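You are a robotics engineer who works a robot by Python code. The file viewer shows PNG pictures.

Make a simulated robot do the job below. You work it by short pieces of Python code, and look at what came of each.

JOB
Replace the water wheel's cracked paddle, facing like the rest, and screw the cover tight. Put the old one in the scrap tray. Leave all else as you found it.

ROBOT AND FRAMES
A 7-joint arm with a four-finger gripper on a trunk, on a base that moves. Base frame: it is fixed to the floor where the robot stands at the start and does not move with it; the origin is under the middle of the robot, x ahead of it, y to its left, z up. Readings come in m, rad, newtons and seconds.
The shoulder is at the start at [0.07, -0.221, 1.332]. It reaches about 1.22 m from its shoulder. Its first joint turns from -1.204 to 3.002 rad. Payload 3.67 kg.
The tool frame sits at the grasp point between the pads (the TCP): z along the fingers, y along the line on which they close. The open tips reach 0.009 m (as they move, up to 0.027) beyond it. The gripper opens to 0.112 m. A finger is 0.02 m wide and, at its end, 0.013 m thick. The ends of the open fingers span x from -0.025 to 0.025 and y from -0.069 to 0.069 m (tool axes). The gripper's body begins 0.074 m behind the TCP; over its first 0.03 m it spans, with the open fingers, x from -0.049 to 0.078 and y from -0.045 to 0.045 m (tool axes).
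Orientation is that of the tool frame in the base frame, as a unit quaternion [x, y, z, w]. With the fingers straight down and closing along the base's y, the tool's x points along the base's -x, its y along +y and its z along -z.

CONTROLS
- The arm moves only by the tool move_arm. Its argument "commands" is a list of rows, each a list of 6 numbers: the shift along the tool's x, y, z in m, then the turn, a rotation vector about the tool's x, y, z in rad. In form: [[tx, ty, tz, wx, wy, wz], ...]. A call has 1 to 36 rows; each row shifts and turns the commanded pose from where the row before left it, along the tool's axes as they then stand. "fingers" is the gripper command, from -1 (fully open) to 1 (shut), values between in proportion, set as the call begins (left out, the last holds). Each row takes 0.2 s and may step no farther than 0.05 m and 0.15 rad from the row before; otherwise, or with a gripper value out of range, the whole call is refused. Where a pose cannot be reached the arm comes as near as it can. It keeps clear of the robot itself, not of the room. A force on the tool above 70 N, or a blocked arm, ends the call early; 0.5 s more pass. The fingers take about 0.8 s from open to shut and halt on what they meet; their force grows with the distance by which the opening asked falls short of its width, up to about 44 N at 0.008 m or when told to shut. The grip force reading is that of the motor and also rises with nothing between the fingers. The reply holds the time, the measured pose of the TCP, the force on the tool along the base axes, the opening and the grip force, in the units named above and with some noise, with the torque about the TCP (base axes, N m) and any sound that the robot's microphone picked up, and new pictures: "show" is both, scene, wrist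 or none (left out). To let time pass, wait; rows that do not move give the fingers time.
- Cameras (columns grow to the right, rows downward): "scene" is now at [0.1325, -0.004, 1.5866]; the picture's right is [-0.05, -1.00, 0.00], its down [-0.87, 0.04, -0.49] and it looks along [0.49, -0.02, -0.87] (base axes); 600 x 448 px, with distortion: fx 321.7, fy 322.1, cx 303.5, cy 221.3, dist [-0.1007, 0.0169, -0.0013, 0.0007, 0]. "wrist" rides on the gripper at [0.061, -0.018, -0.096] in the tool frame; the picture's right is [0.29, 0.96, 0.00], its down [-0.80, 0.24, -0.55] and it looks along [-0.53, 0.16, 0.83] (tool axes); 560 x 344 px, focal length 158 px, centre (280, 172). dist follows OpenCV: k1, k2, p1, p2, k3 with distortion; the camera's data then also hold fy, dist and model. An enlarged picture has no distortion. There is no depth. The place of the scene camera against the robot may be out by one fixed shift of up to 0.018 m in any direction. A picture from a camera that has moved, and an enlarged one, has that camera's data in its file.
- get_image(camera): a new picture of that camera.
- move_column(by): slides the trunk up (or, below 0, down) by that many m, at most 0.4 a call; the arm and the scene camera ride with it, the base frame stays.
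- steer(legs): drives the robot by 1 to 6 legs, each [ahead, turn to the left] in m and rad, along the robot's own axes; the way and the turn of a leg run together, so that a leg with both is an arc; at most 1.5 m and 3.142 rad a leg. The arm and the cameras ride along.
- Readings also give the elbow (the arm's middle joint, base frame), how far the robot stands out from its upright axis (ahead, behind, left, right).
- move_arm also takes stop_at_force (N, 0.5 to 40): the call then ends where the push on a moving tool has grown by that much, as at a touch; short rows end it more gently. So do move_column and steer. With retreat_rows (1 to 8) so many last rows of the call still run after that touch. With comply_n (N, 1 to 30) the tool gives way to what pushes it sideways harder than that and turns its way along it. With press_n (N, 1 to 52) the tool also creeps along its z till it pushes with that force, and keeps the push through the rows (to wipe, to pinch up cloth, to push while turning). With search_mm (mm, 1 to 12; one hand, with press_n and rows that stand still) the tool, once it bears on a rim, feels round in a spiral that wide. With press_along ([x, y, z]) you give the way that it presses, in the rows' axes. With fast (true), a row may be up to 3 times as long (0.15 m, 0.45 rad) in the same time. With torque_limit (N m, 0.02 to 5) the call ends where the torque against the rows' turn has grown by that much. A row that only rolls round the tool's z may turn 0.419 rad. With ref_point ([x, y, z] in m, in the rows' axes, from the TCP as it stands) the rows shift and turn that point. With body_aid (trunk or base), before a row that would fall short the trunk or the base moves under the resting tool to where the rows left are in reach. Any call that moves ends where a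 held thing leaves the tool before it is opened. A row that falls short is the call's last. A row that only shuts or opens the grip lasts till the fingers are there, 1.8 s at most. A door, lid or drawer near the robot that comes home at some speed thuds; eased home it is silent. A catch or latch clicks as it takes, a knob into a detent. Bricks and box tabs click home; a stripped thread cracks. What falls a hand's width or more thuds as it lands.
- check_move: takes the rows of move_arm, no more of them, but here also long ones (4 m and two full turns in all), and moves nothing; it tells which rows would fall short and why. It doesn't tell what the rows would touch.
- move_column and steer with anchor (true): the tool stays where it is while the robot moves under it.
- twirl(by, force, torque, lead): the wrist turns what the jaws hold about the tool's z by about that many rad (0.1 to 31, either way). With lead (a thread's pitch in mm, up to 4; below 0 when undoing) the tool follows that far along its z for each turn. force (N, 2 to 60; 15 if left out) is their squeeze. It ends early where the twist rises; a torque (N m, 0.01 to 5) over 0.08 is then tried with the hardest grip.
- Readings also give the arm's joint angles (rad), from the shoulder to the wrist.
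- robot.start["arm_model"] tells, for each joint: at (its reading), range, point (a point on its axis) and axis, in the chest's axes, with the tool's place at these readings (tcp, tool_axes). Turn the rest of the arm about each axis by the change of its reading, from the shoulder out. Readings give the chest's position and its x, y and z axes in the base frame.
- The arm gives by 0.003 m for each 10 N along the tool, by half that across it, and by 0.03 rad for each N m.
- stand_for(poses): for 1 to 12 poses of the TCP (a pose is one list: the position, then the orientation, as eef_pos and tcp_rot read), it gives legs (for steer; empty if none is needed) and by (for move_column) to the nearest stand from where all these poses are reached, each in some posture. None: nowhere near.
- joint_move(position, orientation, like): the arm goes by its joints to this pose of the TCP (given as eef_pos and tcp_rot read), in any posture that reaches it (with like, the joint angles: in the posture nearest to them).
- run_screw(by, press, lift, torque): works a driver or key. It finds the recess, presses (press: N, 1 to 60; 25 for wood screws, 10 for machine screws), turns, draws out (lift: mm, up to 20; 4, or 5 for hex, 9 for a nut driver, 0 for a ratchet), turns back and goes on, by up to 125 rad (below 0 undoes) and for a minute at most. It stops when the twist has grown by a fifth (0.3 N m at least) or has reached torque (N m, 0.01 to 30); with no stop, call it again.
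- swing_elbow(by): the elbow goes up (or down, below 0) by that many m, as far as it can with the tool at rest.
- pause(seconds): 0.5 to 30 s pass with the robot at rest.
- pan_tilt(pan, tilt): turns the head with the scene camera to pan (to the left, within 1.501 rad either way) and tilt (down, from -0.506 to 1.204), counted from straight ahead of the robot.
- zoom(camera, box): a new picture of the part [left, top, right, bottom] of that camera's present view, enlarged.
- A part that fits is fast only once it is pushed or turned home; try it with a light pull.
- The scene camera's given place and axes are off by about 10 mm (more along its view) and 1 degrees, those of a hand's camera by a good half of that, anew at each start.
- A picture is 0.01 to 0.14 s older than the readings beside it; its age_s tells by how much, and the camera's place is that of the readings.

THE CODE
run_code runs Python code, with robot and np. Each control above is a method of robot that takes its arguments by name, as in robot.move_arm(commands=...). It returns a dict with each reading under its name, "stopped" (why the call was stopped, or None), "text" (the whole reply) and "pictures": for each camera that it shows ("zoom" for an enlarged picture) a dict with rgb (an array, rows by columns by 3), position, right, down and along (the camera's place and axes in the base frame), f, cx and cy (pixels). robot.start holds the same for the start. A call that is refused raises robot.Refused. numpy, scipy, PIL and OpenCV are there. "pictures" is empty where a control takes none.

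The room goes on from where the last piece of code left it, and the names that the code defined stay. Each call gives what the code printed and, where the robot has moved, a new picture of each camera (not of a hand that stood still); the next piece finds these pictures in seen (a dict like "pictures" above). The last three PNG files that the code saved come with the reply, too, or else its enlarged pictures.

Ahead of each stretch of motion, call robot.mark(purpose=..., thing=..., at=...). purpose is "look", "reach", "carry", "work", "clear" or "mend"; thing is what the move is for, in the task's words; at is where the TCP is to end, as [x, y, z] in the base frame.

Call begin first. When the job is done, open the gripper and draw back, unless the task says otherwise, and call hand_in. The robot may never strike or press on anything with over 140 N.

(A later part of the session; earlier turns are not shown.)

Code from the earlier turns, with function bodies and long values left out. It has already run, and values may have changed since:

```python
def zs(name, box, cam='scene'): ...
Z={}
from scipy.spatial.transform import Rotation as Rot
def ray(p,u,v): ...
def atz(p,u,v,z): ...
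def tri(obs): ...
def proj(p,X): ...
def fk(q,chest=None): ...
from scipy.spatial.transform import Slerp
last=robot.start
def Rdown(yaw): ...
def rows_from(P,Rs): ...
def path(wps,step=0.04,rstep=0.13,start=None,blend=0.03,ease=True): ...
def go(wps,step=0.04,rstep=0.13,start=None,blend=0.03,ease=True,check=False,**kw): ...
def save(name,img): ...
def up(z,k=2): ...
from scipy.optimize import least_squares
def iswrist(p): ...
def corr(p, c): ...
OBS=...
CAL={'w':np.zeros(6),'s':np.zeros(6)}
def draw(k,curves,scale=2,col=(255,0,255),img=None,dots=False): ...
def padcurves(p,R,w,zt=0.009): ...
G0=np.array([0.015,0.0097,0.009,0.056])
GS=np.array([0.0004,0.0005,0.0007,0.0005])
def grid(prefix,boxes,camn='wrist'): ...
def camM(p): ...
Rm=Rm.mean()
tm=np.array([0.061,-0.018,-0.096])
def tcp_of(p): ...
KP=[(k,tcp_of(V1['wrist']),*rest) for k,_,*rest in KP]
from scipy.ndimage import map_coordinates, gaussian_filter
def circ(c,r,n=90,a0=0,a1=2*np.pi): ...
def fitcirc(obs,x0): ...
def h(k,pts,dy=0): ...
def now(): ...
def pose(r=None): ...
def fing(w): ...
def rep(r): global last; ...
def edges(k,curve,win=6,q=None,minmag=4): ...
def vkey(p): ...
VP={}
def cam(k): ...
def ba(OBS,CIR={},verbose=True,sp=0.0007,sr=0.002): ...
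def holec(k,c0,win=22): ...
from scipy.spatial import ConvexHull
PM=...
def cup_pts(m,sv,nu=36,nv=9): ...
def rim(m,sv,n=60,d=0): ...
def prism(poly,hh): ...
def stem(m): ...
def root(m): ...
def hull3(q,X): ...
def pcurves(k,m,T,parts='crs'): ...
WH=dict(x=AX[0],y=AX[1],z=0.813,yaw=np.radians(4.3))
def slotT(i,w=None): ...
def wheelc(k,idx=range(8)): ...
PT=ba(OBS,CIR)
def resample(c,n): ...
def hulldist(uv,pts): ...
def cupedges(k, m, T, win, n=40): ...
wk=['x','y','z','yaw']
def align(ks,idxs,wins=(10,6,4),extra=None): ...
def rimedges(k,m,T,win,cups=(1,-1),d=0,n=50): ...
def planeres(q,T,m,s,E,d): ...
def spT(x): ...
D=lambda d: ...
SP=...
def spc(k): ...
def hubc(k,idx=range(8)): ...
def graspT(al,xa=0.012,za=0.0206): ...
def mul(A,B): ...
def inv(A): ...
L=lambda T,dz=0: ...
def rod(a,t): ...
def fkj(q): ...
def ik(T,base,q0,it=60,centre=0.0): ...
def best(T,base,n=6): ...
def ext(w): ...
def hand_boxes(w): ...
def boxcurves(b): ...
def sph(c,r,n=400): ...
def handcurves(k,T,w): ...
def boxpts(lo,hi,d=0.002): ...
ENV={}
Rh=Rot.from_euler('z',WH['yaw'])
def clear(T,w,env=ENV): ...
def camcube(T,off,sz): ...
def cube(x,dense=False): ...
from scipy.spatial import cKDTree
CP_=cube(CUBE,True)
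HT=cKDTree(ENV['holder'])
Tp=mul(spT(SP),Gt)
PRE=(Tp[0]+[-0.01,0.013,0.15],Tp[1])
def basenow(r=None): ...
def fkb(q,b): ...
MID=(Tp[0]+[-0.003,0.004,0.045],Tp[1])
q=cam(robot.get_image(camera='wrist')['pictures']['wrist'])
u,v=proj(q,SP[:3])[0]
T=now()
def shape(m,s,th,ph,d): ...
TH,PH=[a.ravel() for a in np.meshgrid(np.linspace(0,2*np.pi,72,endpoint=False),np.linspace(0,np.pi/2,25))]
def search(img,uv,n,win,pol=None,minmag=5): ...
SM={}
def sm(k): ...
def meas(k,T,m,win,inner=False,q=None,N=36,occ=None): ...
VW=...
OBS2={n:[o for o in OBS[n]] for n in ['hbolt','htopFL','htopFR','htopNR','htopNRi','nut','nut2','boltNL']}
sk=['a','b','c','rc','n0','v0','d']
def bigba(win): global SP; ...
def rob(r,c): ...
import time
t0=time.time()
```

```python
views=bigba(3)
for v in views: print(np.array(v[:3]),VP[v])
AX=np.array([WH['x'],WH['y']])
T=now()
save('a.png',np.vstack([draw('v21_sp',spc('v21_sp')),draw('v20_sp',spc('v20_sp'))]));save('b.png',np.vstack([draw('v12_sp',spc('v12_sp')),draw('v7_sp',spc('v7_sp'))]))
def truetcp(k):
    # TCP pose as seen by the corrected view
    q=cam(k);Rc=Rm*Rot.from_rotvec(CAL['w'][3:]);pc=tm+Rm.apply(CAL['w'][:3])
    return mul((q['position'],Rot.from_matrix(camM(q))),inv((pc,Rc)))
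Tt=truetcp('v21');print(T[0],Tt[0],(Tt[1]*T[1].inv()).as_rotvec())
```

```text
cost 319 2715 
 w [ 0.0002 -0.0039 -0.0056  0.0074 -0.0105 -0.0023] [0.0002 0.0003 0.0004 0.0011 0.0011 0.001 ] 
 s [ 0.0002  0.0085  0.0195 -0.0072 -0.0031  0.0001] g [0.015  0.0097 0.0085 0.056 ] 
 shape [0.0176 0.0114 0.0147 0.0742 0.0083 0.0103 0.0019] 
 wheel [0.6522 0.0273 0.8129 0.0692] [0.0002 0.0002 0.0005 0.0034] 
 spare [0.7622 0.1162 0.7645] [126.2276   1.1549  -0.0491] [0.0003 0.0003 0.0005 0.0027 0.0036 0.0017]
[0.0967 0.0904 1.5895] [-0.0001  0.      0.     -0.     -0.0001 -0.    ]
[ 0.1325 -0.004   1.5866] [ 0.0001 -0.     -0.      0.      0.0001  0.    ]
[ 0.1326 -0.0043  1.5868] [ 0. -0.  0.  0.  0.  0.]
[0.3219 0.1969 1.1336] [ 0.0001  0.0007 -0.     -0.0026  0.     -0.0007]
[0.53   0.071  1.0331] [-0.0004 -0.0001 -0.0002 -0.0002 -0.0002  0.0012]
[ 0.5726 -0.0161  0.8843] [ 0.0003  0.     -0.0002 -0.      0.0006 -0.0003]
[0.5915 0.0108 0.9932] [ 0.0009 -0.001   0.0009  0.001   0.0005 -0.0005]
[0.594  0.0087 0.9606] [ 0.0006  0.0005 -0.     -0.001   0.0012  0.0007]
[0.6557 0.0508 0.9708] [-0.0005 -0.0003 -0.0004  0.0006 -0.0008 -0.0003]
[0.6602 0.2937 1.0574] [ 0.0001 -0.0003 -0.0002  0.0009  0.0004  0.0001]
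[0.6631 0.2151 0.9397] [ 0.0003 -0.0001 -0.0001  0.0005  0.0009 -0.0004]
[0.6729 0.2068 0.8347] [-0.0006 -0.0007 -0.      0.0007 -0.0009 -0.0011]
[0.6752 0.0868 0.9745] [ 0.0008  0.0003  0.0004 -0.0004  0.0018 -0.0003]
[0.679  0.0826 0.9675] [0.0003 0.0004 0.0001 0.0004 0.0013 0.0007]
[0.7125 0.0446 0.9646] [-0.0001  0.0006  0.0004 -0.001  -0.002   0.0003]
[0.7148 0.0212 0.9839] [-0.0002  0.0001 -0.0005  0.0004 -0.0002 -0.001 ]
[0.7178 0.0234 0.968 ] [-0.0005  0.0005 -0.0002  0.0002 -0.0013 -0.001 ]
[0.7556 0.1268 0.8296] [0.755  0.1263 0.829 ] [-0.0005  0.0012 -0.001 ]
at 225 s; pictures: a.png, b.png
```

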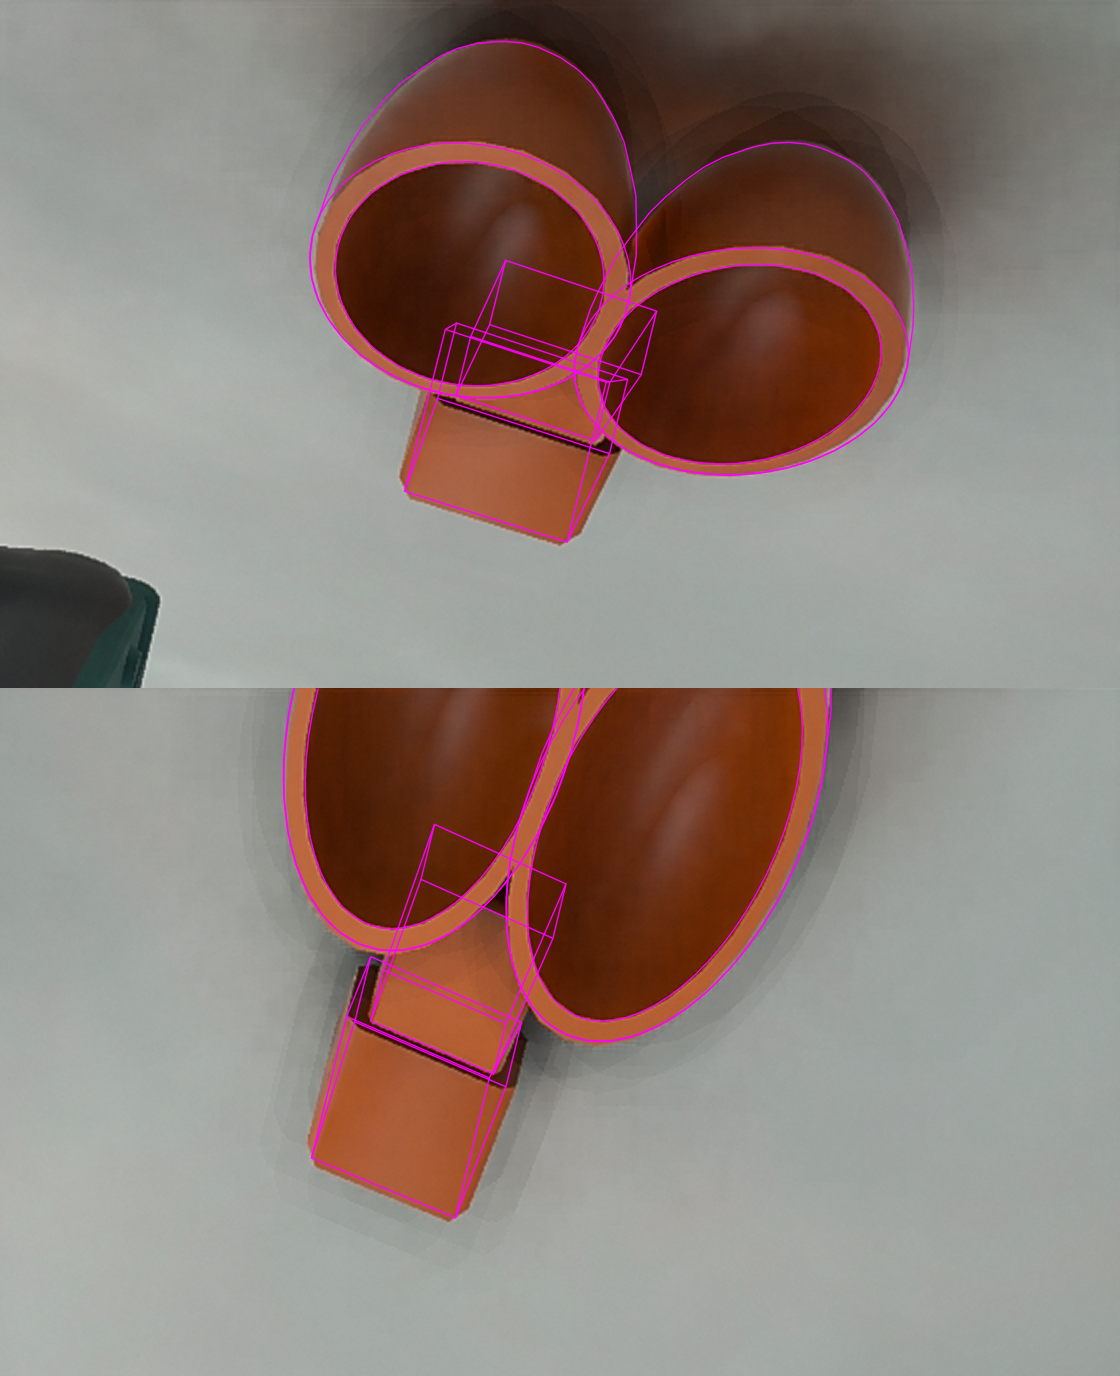

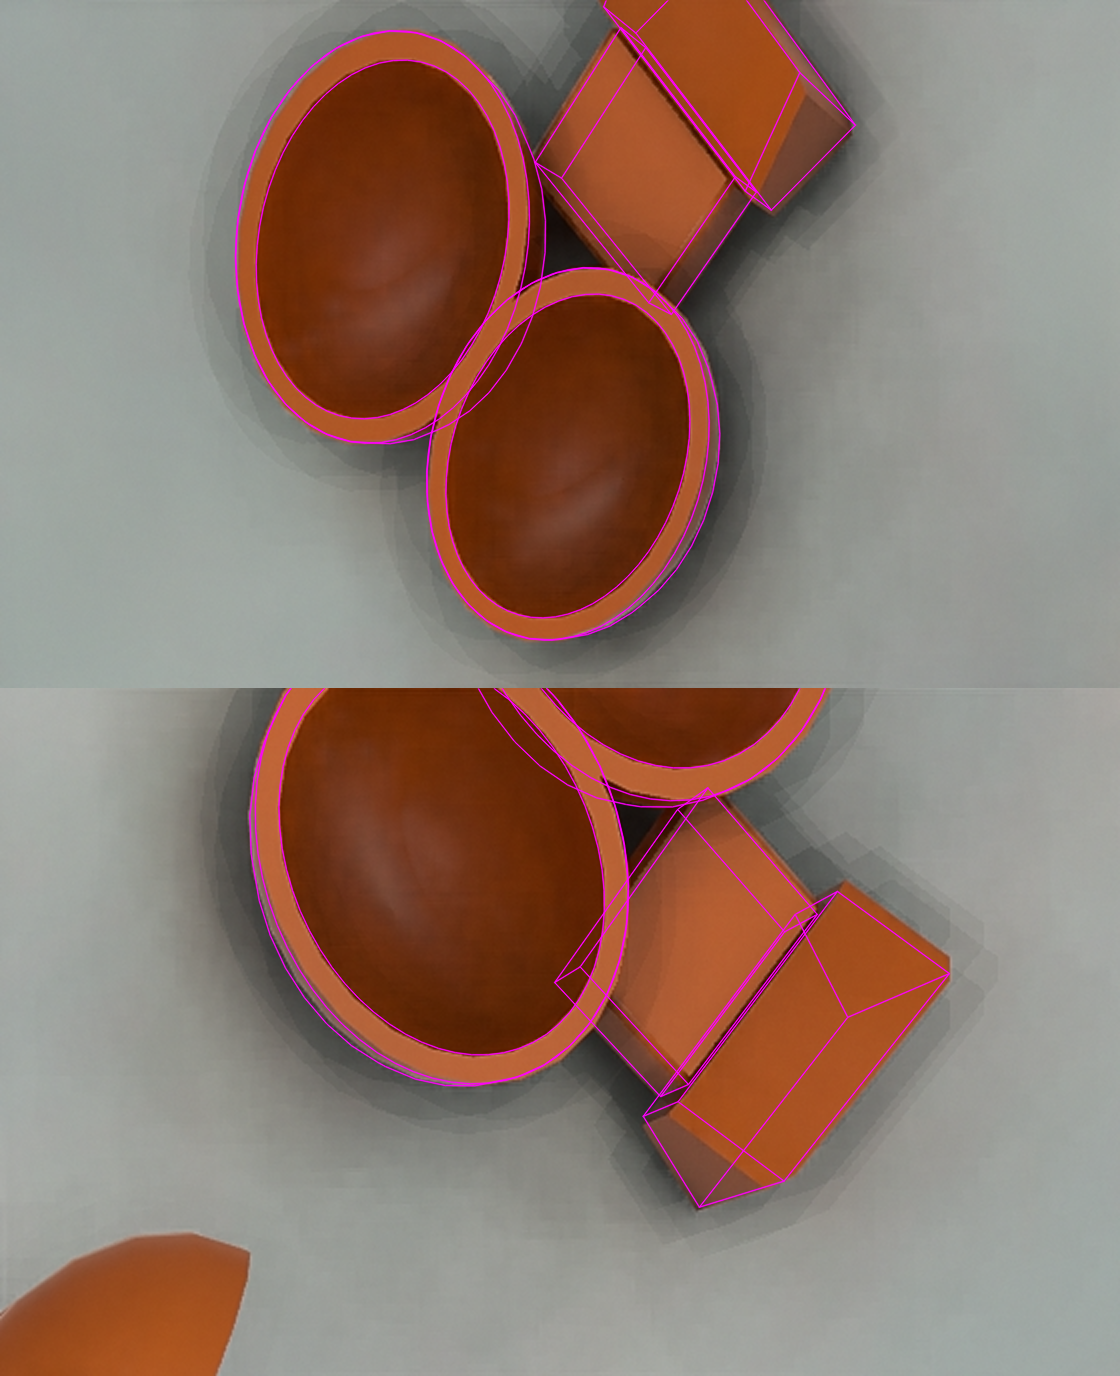

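```python
ZT=0.7485;PM['hr']=0.0175
for i in range(8):
    if i==3: continue
    p,R=slotT(i);ENV[f'pad{i}']=p+R.apply(np.vstack([cup_pts(PM,1),cup_pts(PM,-1),boxpts([0.045,-0.003,-0.0065],[0.06,0.003,0.0065])]))
hc=(PT['htopFL']+PT['htopNR'])/2;print(hc)
ENV['holder']=np.r_[hc[:2],0]+Rh.apply(boxpts([-0.014,-0.017,ZT],[0.014,0.017,0.798]));HT=cKDTree(ENV['holder'])
AL=np.radians(54.5);Gt=graspT(AL,0.0125,0.0197);Tp=mul(spT(SP),Gt);Ti=mul(slotT(3),Gt)
print(Tp[0],clear(Tp,0.051),HT.query(Tp[0]+Tp[1].apply(CP_))[0].min());print(clear(Ti,0.042))
tg=Tp[0]+Tp[1].apply([0,0.0005,0])
robot.mark(purpose='reach',thing='spare paddle',at=list(tg))
r=go([(tg+[0.0005,0.0005,0.02],Tp[1]),(tg+[0,0,0.0005],Tp[1])],step=0.005,blend=0.008,start=Tt,stop_at_force=3,show='none')
def inhand(k,T0,wins=(10,6,3),occ=None,prior=(0.01,0.1),inner=True,verbose=True):
    # pose of the paddle in the tool frame from one wrist picture
    q=dict(Z[k]);Rc=Rm*Rot.from_rotvec(CAL['w'][3:]);q['position']=tm+Rm.apply(CAL['w'][:3]);q['right'],q['down'],q['along']=Rc.as_matrix().T
    c=np.array([PM['rc'],-PM['n0'],0])
    def TT(x): R=T0[1]*Rot.from_rotvec(x[3:]);return T0[0]+T0[1].apply(c+x[:3])-R.apply(c),R
    x=np.zeros(6)
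    for win in wins:
        a=meas(k,TT(x),PM,win,inner=inner,q=q,N=60,occ=occ)
        def res(x):
            T=TT(x);return np.r_[x[:3]/prior[0],x[3:]/prior[1],rob(((proj(q,T[0]+T[1].apply(shape(PM,*a[:,:4].T)))-a[:,6:8])*a[:,4:6]).sum(1),win/4)]
        s=least_squares(res,x,x_scale=[0.001]*3+[0.02]*3);x=s.x
    if verbose: print('shift mm',x[:3]*1000,'turn deg',np.degrees(x[3:]),'sd',np.sqrt(np.diag(np.linalg.inv(s.jac.T@s.jac)))*np.r_[[1000]*3,[57.3]*3],'med',np.median(np.abs(s.fun[6:])),len(a))
    return TT(x),q
Z['v22']=zs('a',[238,118,332,176],'wrist');Z['v22w']=zs('a',[150,80,400,235],'wrist');Z['v22s']=zs('a',[420,175,485,235],'scene')
T=now();Hh,q=inhand('v22',mul(inv(T),spT(SP)))
print('apex in tool',Hh[0]+Hh[1].apply([PM['rc'],-PM['n0'],0]),Hh[1].as_matrix().T)
Tw=mul(T,Hh)
save('a.png',draw('v22',pcurves('v22',PM,Tw)+padcurves(*T,0.0511,ext(0.0511))));save('b.png',up(Z['v22w']));save('c.png',draw('v22s',spc('v22s')+padcurves(*T,0.0511,ext(0.0511))))
```

```text
[0.6451 0.2567 0.7969]
[0.7567 0.1236 0.786 ] {'table': (np.float64(2.1), 'distal1-1'), 'holder': (np.float64(4.3), 'cam'), 'pad1': (np.float64(4.8), 'knuck-1-1'), 'plate': (np.float64(10.0), 'distal1-1'), 'table2': (np.float64(19.9), 'cam')} 0.007160217991391284
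{'holder': (np.float64(4.8), 'sensor'), 'pad2': (np.float64(8.2), 'distal-1-1'), 'hub': (np.float64(11.7), 'distal-11'), 'plate': (np.float64(16.9), 'distal-11'), 'table': (np.float64(21.4), 'body'), 'table2': (np.float64(21.4), 'body')}
t 226.9 pos [0.7567 0.1227 0.7865] read [0.757, 0.1237, 0.7875] z [ 0.4904 -0.6611 -0.5678] x [-0.3372  0.4568 -0.8232] 
 F [0.2, 0.6, -0.1] M [0.0, 0.0, -0.03] w 0.0511 gf 0.1 stop None q [1.724, 0.326, 0.225, 1.696, 1.463, 1.236, -0.065]
shift mm [-0.5752  1.1326  0.8051] turn deg [-0.046  -0.141   0.0029] sd [0.2322 0.0519 0.0462 0.076  0.2843 0.0805] med 0.32853911278028036 182
apex in tool [ 0.0139 -0.0003  0.0206] [[ 0.5843  0.0026 -0.8115]
 [ 0.8115  0.0004  0.5843]
 [ 0.0019 -1.     -0.0019]]
at 227 s; pictures: scene, wrist, a.png, b.png, c.png
```

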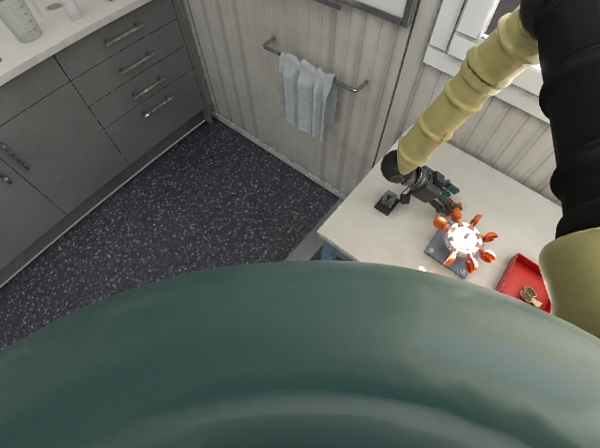

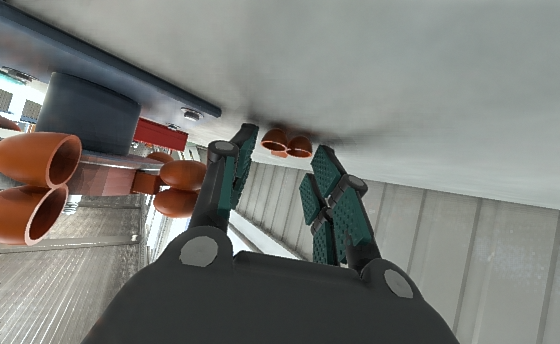

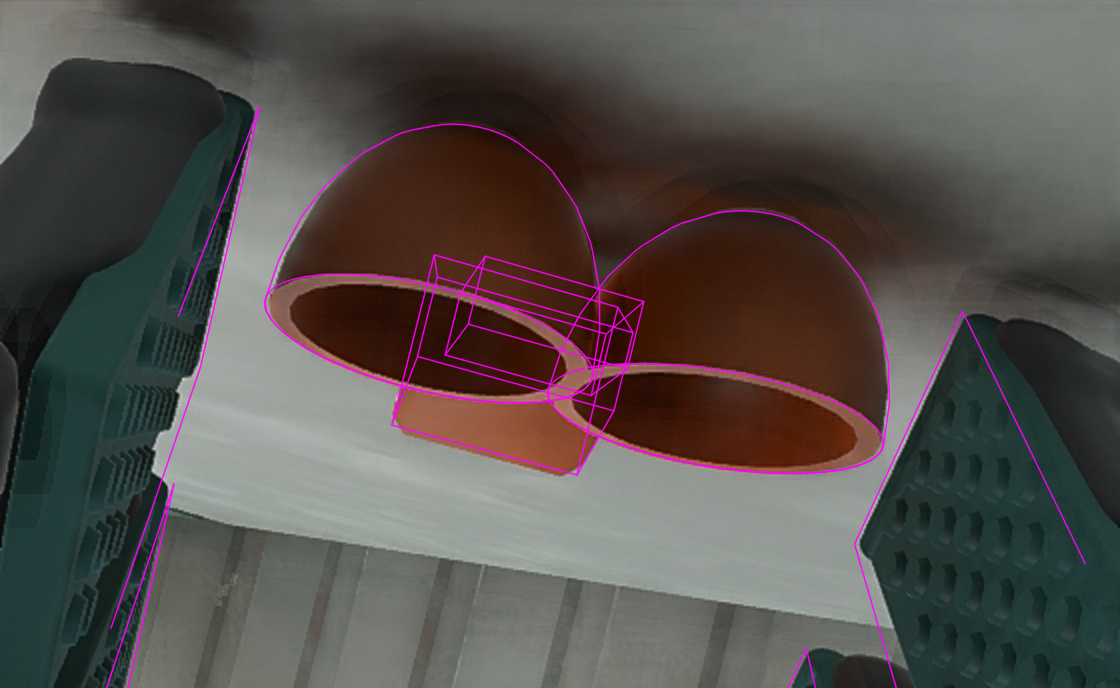

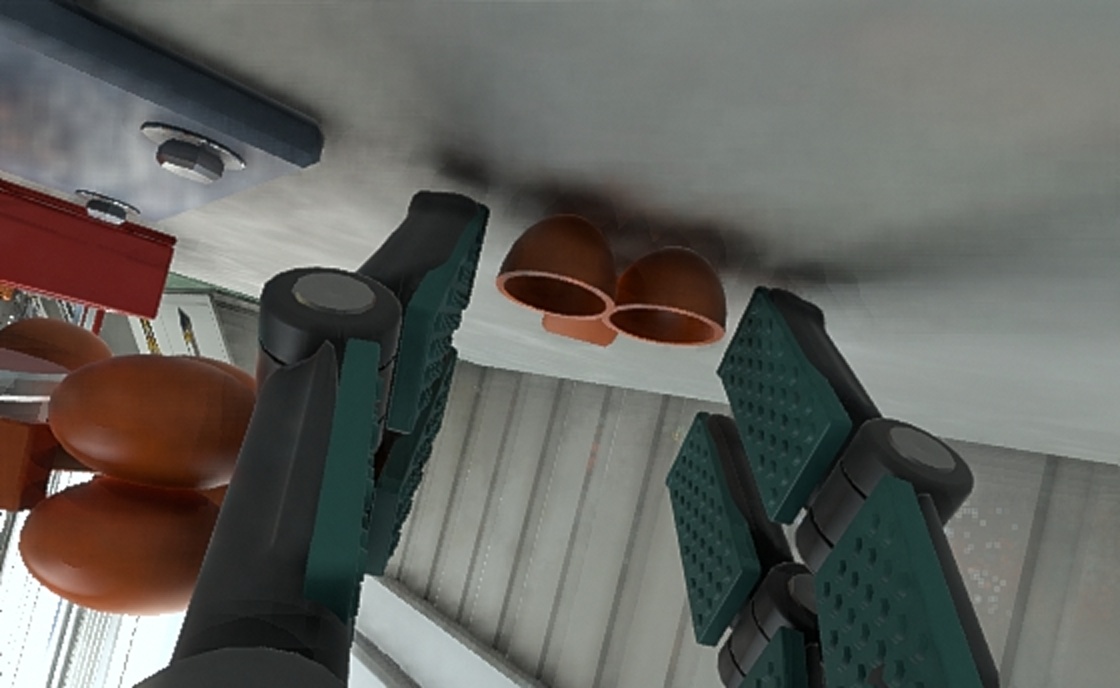

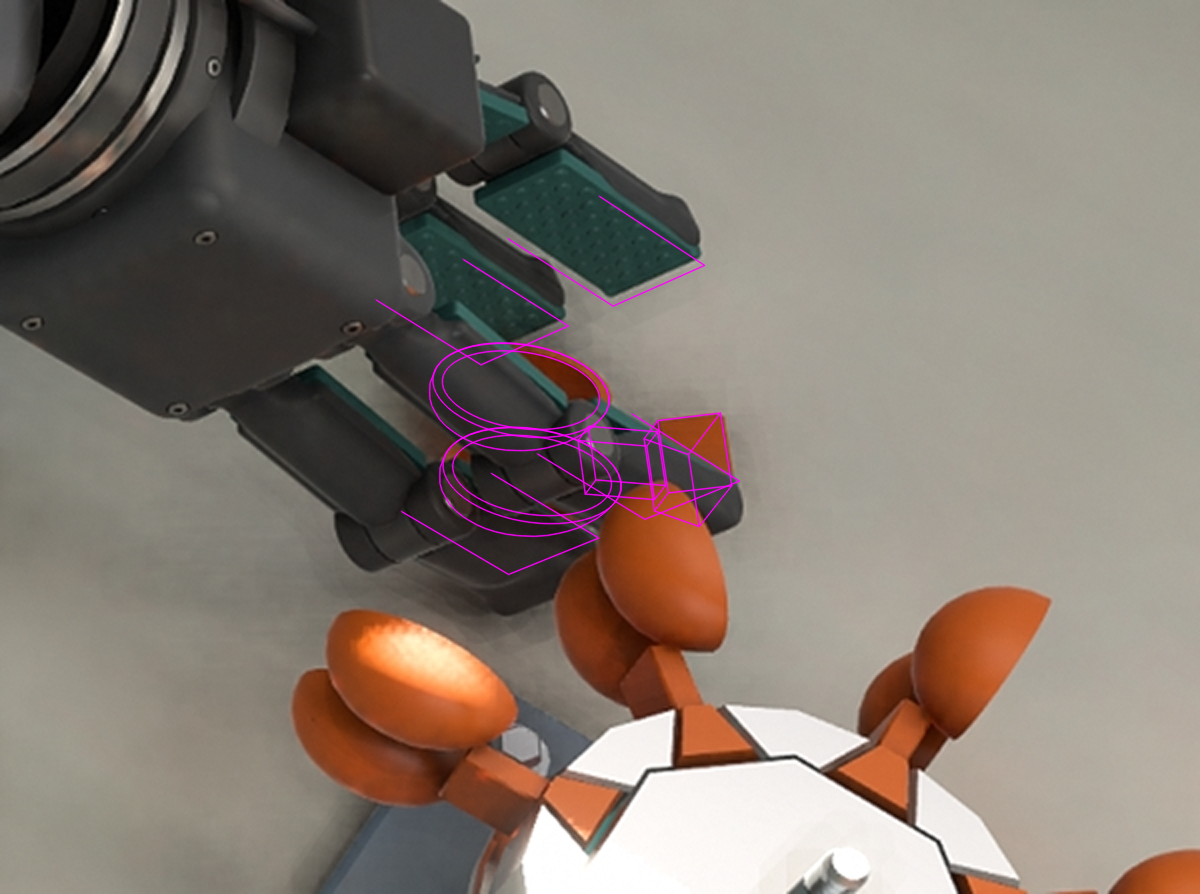

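```python
r=rep(robot.move_arm(commands=[[0.0013,-0.0002,0.0009,0,0,0]],stop_at_force=3,show='none'))
r=rep(robot.move_arm(commands=[[0]*6],fingers=fing(0.0365),show='none'))
Z['v23']=zs('a',[238,118,332,176],'wrist');Z['v23s']=zs('a',[420,175,485,235],'scene')
T=now();H0=Hh;Hh,q=inhand('v23',mul((np.array([-0.0013,0.0002,-0.0009]),Rot.identity()),H0))
print('apex in tool',Hh[0]+Hh[1].apply([PM['rc'],-PM['n0'],0]),Hh[1].as_matrix().T)
save('a.png',draw('v23',pcurves('v23',PM,mul(T,Hh))));save('b.png',up(Z['v23s']))
```

```text
t 227.8 pos [0.756  0.1242 0.7872] read [0.7566, 0.1238, 0.7863] z [ 0.4905 -0.6624 -0.5662] x [-0.3355  0.456  -0.8243] 
 F [-0.5, 0.4, 0.7] M [0.0, 0.02, -0.04] w 0.0511 gf 0.0 stop None q [1.723, 0.325, 0.227, 1.693, 1.464, 1.236, -0.065]
t 229.1 pos [0.7556 0.1251 0.7858] read [0.7561, 0.1236, 0.786] z [ 0.4927 -0.6657 -0.5604] x [-0.3332  0.4506 -0.8282] 
 F [-0.3, -0.5, -0.2] M [0.01, 0.0, 0.02] w 0.0428 gf 26.2 stop None q [1.719, 0.321, 0.225, 1.691, 1.466, 1.241, -0.063]
shift mm [-0.4833  0.0539  0.043 ] turn deg [-0.0247  0.1727 -0.3969] sd [0.2197 0.047  0.0433 0.0752 0.3055 0.0783] med 0.2656622751117619 177
apex in tool [ 0.0123 -0.0002  0.0201] [[ 0.5787  0.0057 -0.8156]
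 [ 0.8156  0.0009  0.5787]
 [ 0.004  -1.     -0.0041]]
at 229 s; pictures: scene, wrist, a.png, b.png
```

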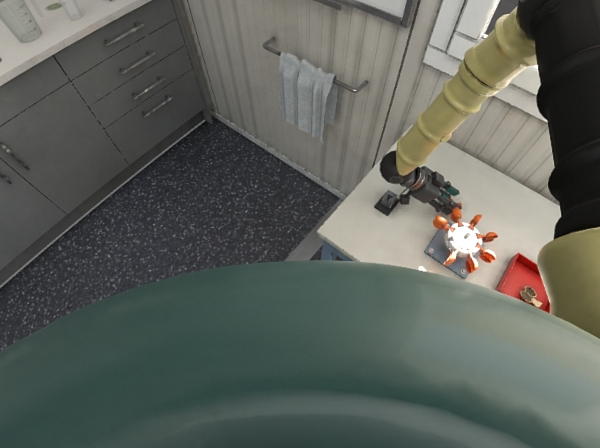

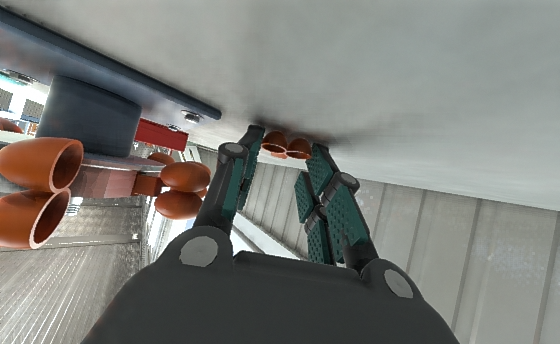

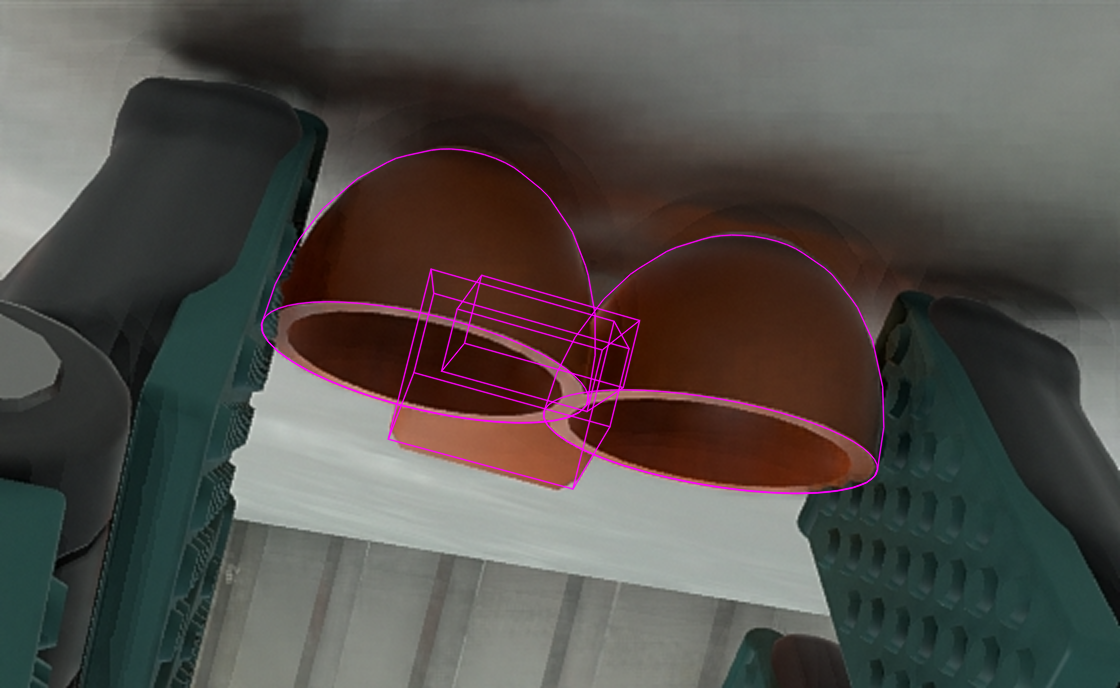

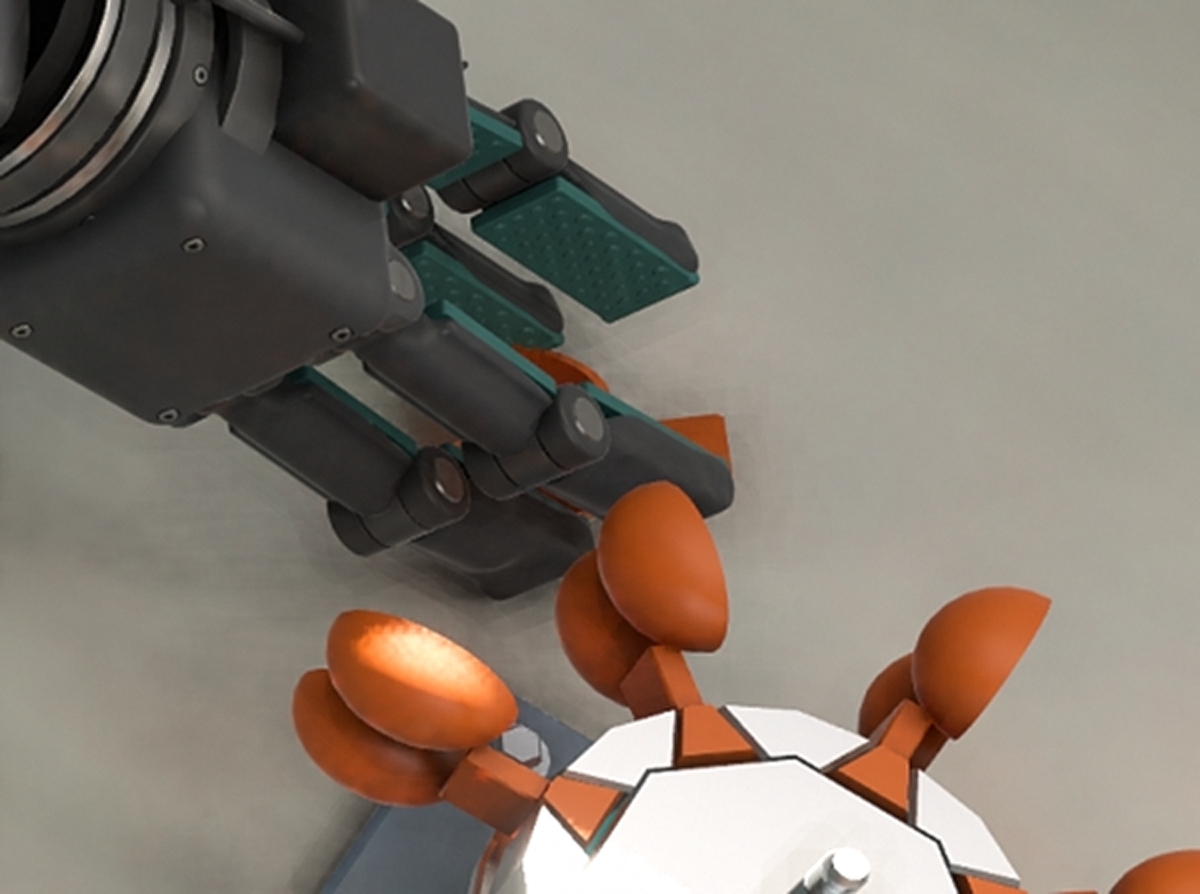

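```python
T=now()
robot.mark(purpose='carry',thing='spare paddle',at=list(Ti[0]))
UP=(T[0]+[0.002,0.004,0.075],T[1])
r=go([(T[0]+[0.0008,0.0006,0.03],T[1]),UP],step=0.012,blend=0.01,show='none')
Z['v24']=zs('a',[238,118,332,176],'wrist');Z['v24s']=zs('a',[420,160,485,220],'scene')
T=now();Hh,q=inhand('v24',Hh)
print('apex in tool',Hh[0]+Hh[1].apply([PM['rc'],-PM['n0'],0]),Hh[1].as_matrix().T)
save('a.png',draw('v24',pcurves('v24',PM,mul(T,Hh))));save('b.png',draw('v24s',pcurves('v24s',PM,mul(T,Hh))+padcurves(*T,0.0428,0.0262)))
Ti=mul(slotT(3),inv(Hh));print(Ti[0],Ti[1].as_matrix().T)
HOV=(Ti[0]+[0,0,0.04],Ti[1])
midR=Slerp([0,1],Rot.concatenate([T[1],Ti[1]]))
wps=[([0.72,0.135,0.905],midR(0.25)),([0.63,0.125,0.905],midR(0.9)),(Ti[0]+[0,0,0.075],Ti[1]),HOV]
P,Rs=path(wps,step=0.025,rstep=0.11,blend=0.025)
PP=np.vstack([cup_pts(PM,1),cup_pts(PM,-1),boxpts([0.0345,-0.008,-0.009],[0.06,0.008,0.009])]);ET=cKDTree(np.vstack(list(ENV.values())))
b=basenow();q_=np.array(last['joint angles'])
for p,R in zip(P,Rs):
    Tw=mul((p,R),Hh);q_,e,m,el=ik((p,R),b,q_);print(p,{k:v[0] for k,v in clear((p,R),0.043).items()},round(ET.query(Tw[0]+Tw[1].apply(PP))[0].min()*1000),np.round(q_,2))
print(robot.check_move(commands=rows_from(P,Rs))['text'])
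```

```text
t 231.0 pos [0.7574 0.128  0.8618] read [0.7593, 0.1271, 0.8625] z [ 0.4924 -0.6648 -0.5618] x [-0.3337  0.4519 -0.8273] 
 F [0.1, -0.2, 0.0] M [0.03, 0.04, -0.02] w 0.0428 gf 25.4 stop None q [1.855, 0.353, 0.229, 1.794, 1.482, 1.286, -0.096]
shift mm [ 0.1827 -0.029   0.0155] turn deg [ 0.006  -0.0324 -0.0617] sd [0.1888 0.0411 0.0411 0.0742 0.2993 0.077 ] med 0.28056172609109514 185
apex in tool [ 0.0124 -0.0002  0.0199] [[ 0.5778  0.0051 -0.8162]
 [ 0.8162  0.0008  0.5778]
 [ 0.0036 -1.     -0.0037]]
[0.6091 0.1046 0.8128] [[-0.9717 -0.2363  0.0036]
 [-0.0044  0.0027 -1.    ]
 [ 0.2363 -0.9717 -0.0037]]
[0.7574 0.128  0.8618] {'pad1': np.float64(18.9)} 34 [ 1.85  0.35  0.23  1.8   1.48  1.28 -0.1 ]
[0.7522 0.129  0.8678] {'pad1': np.float64(16.1)} 32 [ 1.86  0.35  0.24  1.8   1.51  1.3  -0.16]
[0.7419 0.1309 0.8797] {'pad1': np.float64(22.2)} 31 [ 1.87  0.34  0.25  1.8   1.58  1.34 -0.27]
[0.7316 0.1328 0.8916] {} 35 [ 1.88  0.34  0.26  1.8   1.64  1.38 -0.39]
[0.7214 0.1341 0.9011] {} 41 [ 1.88  0.33  0.27  1.79  1.69  1.42 -0.49]
[0.7116 0.134  0.9049] {} 42 [ 1.87  0.32  0.28  1.78  1.74  1.46 -0.59]
[0.7021 0.133  0.905 ] {} 39 [ 1.86  0.32  0.29  1.77  1.77  1.5  -0.69]
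[0.6925 0.1319 0.905 ] {} 39 [ 1.84  0.31  0.3   1.76  1.81  1.54 -0.78]
[0.6829 0.1309 0.905 ] {} 41 [ 1.82  0.3   0.31  1.74  1.84  1.59 -0.86]
[0.6734 0.1298 0.905 ] {} 40 [ 1.8   0.29  0.31  1.73  1.87  1.63 -0.95]
[0.6638 0.1288 0.905 ] {'pad2': np.float64(24.8)} 39 [ 1.78  0.27  0.32  1.72  1.89  1.67 -1.03]
[0.6543 0.1277 0.905 ] {} 41 [ 1.76  0.26  0.32  1.72  1.92  1.72 -1.11]
[0.6447 0.1266 0.905 ] {} 44 [ 1.74  0.25  0.33  1.71  1.93  1.76 -1.19]
[0.6349 0.1248 0.9042] {} 48 [ 1.72  0.24  0.33  1.7   1.95  1.8  -1.27]
[0.623  0.1175 0.8985] {} 50 [ 1.69  0.23  0.33  1.71  1.96  1.84 -1.34]
[0.6128 0.1083 0.8842] {'pad2': np.float64(18.1)} 42 [ 1.64  0.22  0.32  1.69  1.96  1.87 -1.4 ]
[0.6091 0.1046 0.8627] {'pad2': np.float64(5.6), 'hub': np.float64(14.6)} 28 [ 1.6   0.21  0.32  1.67  1.95  1.85 -1.4 ]
[0.6091 0.1046 0.8528] {'pad2': np.float64(4.7), 'hub': np.float64(13.3)} 21 [ 1.58  0.21  0.32  1.65  1.95  1.85 -1.4 ]
every row is in reach
at 231 s; pictures: scene, wrist, a.png, b.png
```

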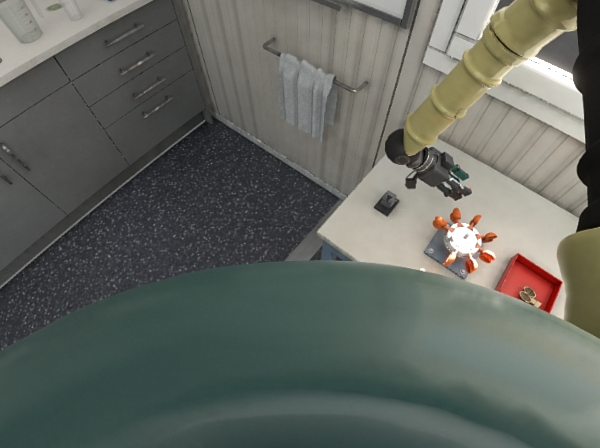

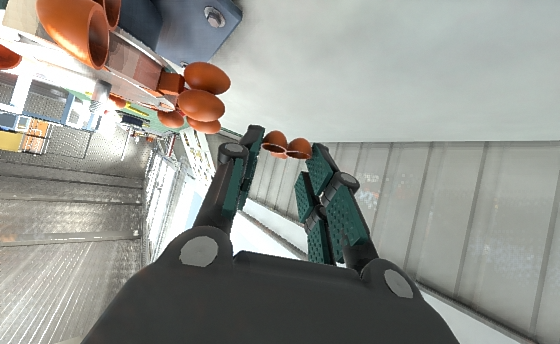

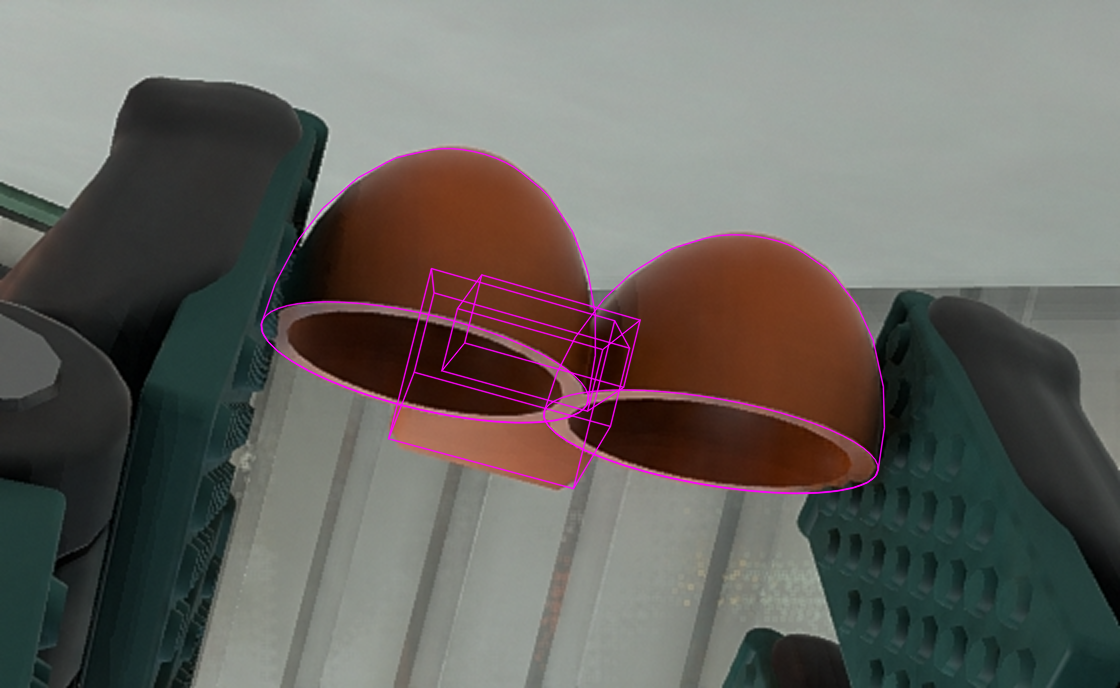

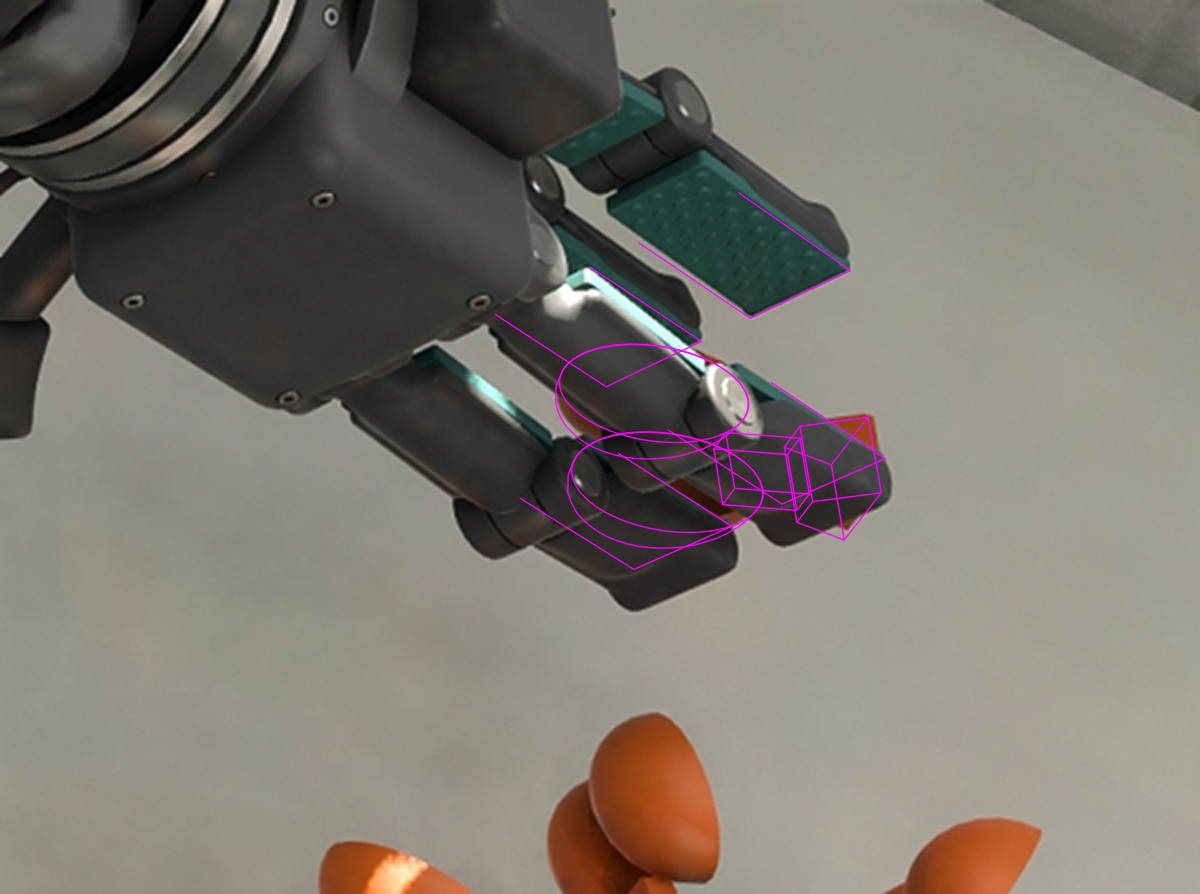

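```python
wps=[([0.735,0.135,0.905],midR(0.15)),([0.625,0.12,0.908],midR(0.95)),(Ti[0]+[0,0,0.062],Ti[1])]
robot.mark(purpose='carry',thing='spare paddle',at=list(Ti[0]))
r=go(wps,step=0.025,rstep=0.11,blend=0.025,show='none')
Z['v25']=zs('a',[238,118,332,176],'wrist');Z['v25w']=zs('a',[140,60,330,230],'wrist');Z['v25s']=zs('a',[410,205,490,285],'scene')
T=now();Hh,q=inhand('v25',Hh)
print('apex in tool',Hh[0]+Hh[1].apply([PM['rc'],-PM['n0'],0]),Hh[1].as_matrix().T)
Tw=mul(T,Hh)
save('a.png',draw('v25w',pcurves('v25w',PM,Tw)+wheelc('v25w',[0,1,2,4,5,6,7])+pcurves('v25w',PM,slotT(3),'r')));save('b.png',draw('v25s',pcurves('v25s',PM,Tw)+wheelc('v25s',[0,1,2,4,5,6,7])))
```

```text
t 234.9 pos [0.6114 0.1068 0.8749] read [0.61, 0.1059, 0.8755] z [ 0.2326 -0.9725 -0.0077] x [-0.9726 -0.2327  0.0027] 
 F [0.1, 0.5, 0.3] M [-0.01, 0.02, -0.01] w 0.0428 gf 25.8 stop None q [1.672, 0.087, 0.183, 1.695, 2.068, 1.723, -1.464]
shift mm [ 0.5476 -0.1398  0.028 ] turn deg [ 0.0095 -0.3989 -0.0094] sd [0.2305 0.0506 0.0422 0.0866 0.3589 0.1004] med 0.336355852970195 150
apex in tool [ 0.0126 -0.0002  0.0194] [[ 0.5777 -0.0019 -0.8163]
 [ 0.8163  0.0006  0.5777]
 [-0.0006 -1.      0.0019]]
at 235 s; pictures: scene, wrist, a.png, b.png
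```

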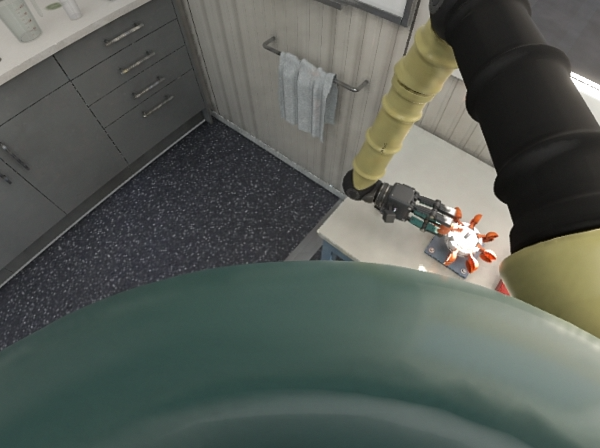

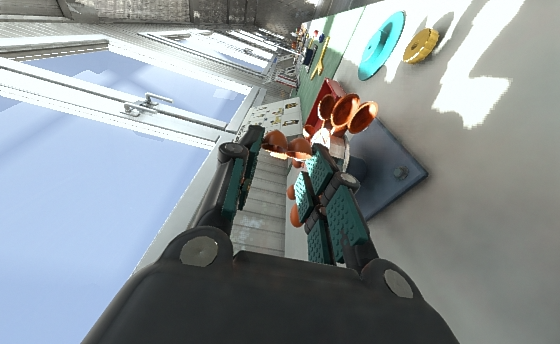

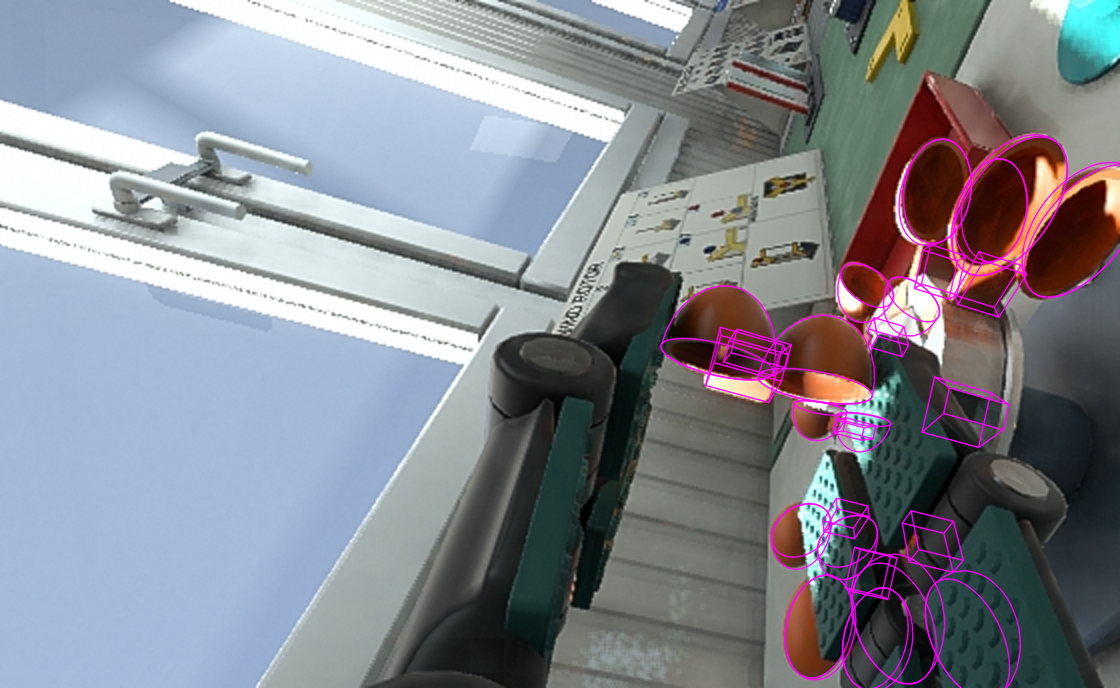

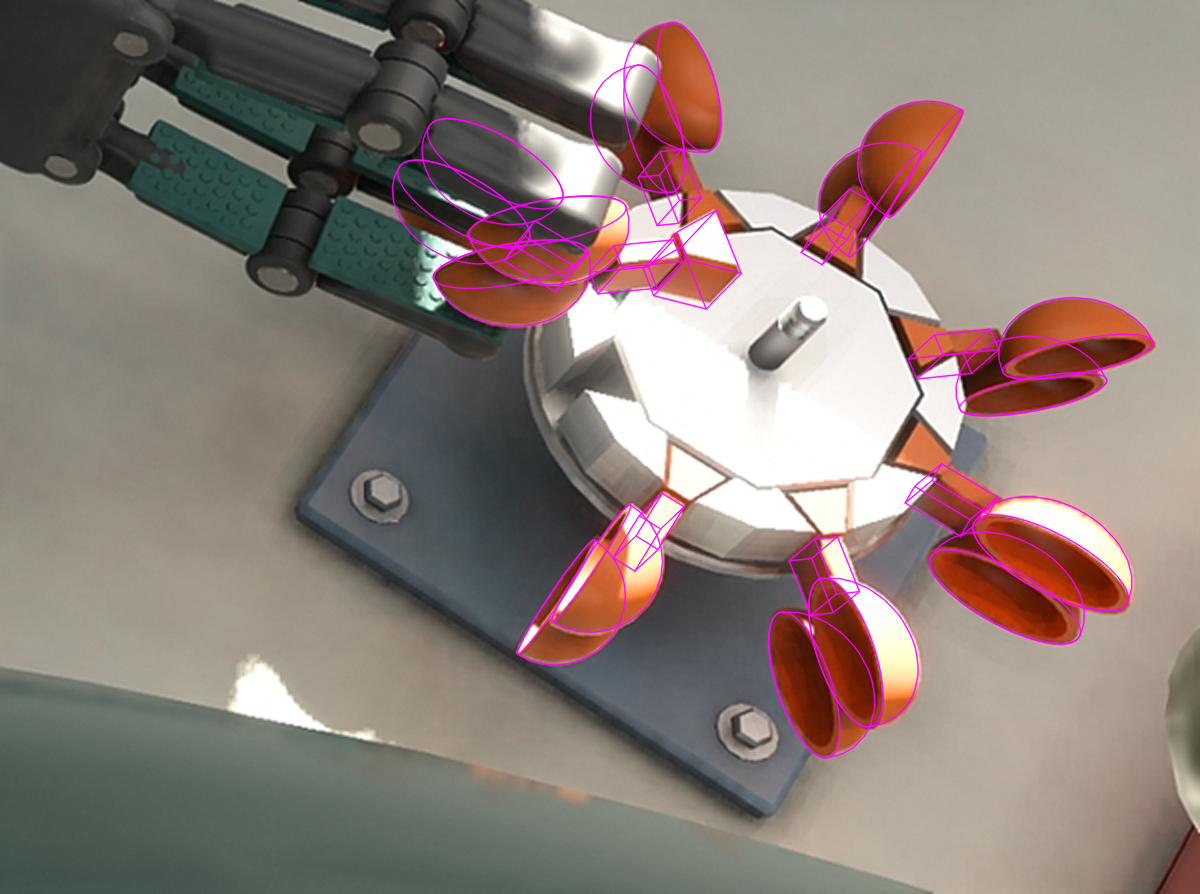

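```python
Ti=mul(slotT(3),inv(Hh));print(Ti[0],Ti[1].as_matrix().T)
Z['v25p']=zs('a',[300,85,394,143],'wrist')
robot.mark(purpose='carry',thing='spare paddle',at=list(Ti[0]))
r=go([(Ti[0]+[0,0,0.048],Ti[1]),(Ti[0]+[0,0,0.0225],Ti[1])],step=0.005,blend=0.006,stop_at_force=3,show='none')
def shots(n):
    Z[n]=zs('a',[238,118,332,176],'wrist');Z[n+'b']=zs('a',[262,125,356,183],'wrist');Z[n+'p']=zs('a',[270,75,364,133],'wrist');Z[n+'w']=zs('a',[225,70,395,235],'wrist')
    Z[n+'s']=zs('a',[425,220,470,255],'scene');Z[n+'S']=zs('a',[425,205,505,280],'scene')
shots('v26')
T=now();Hh2,q=inhand('v26',Hh)
Tw=mul(T,Hh2);rel=mul(inv(slotT(3)),Tw);print('rel root',rel[0]+rel[1].apply([0.04,0,0])-[0.04,0,0],np.degrees(rel[1].as_rotvec()))
save('a.png',np.vstack([draw('v26b',pcurves('v26b',PM,Tw)+pcurves('v26b',PM,slotT(3),'r')),draw('v26p',wheelc('v26p',[4,5]))]));save('b.png',draw('v26s',pcurves('v26s',PM,Tw)+pcurves('v26s',PM,slotT(4),'rs')));save('c.png',up(Z['v26s']))
```

```text
[0.6094 0.1042 0.8127] [[-0.9716 -0.2365 -0.0006]
 [ 0.001  -0.0017 -1.    ]
 [ 0.2365 -0.9716  0.0019]]
t 237.2 pos [0.6077 0.1046 0.836 ] read [0.6088, 0.1042, 0.8358] z [ 0.2331 -0.9725  0.0005] x [-0.9725 -0.2331 -0.0021] 
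 F [0.4, 0.3, -0.5] M [0.04, -0.02, -0.03] w 0.0428 gf 25.6 stop None q [1.592, 0.073, 0.173, 1.618, 2.068, 1.714, -1.464]
shift mm [-0.7462  0.1408 -0.0825] turn deg [-0.0206  0.2251  0.1207] sd [0.2374 0.0541 0.0562 0.098  0.4237 0.1001] med 0.4679497031007941 145
rel root [0.0008 0.001  0.0233] [-0.1379  0.2111 -0.0785]
at 237 s; pictures: scene, wrist, a.png, b.png, c.png
```

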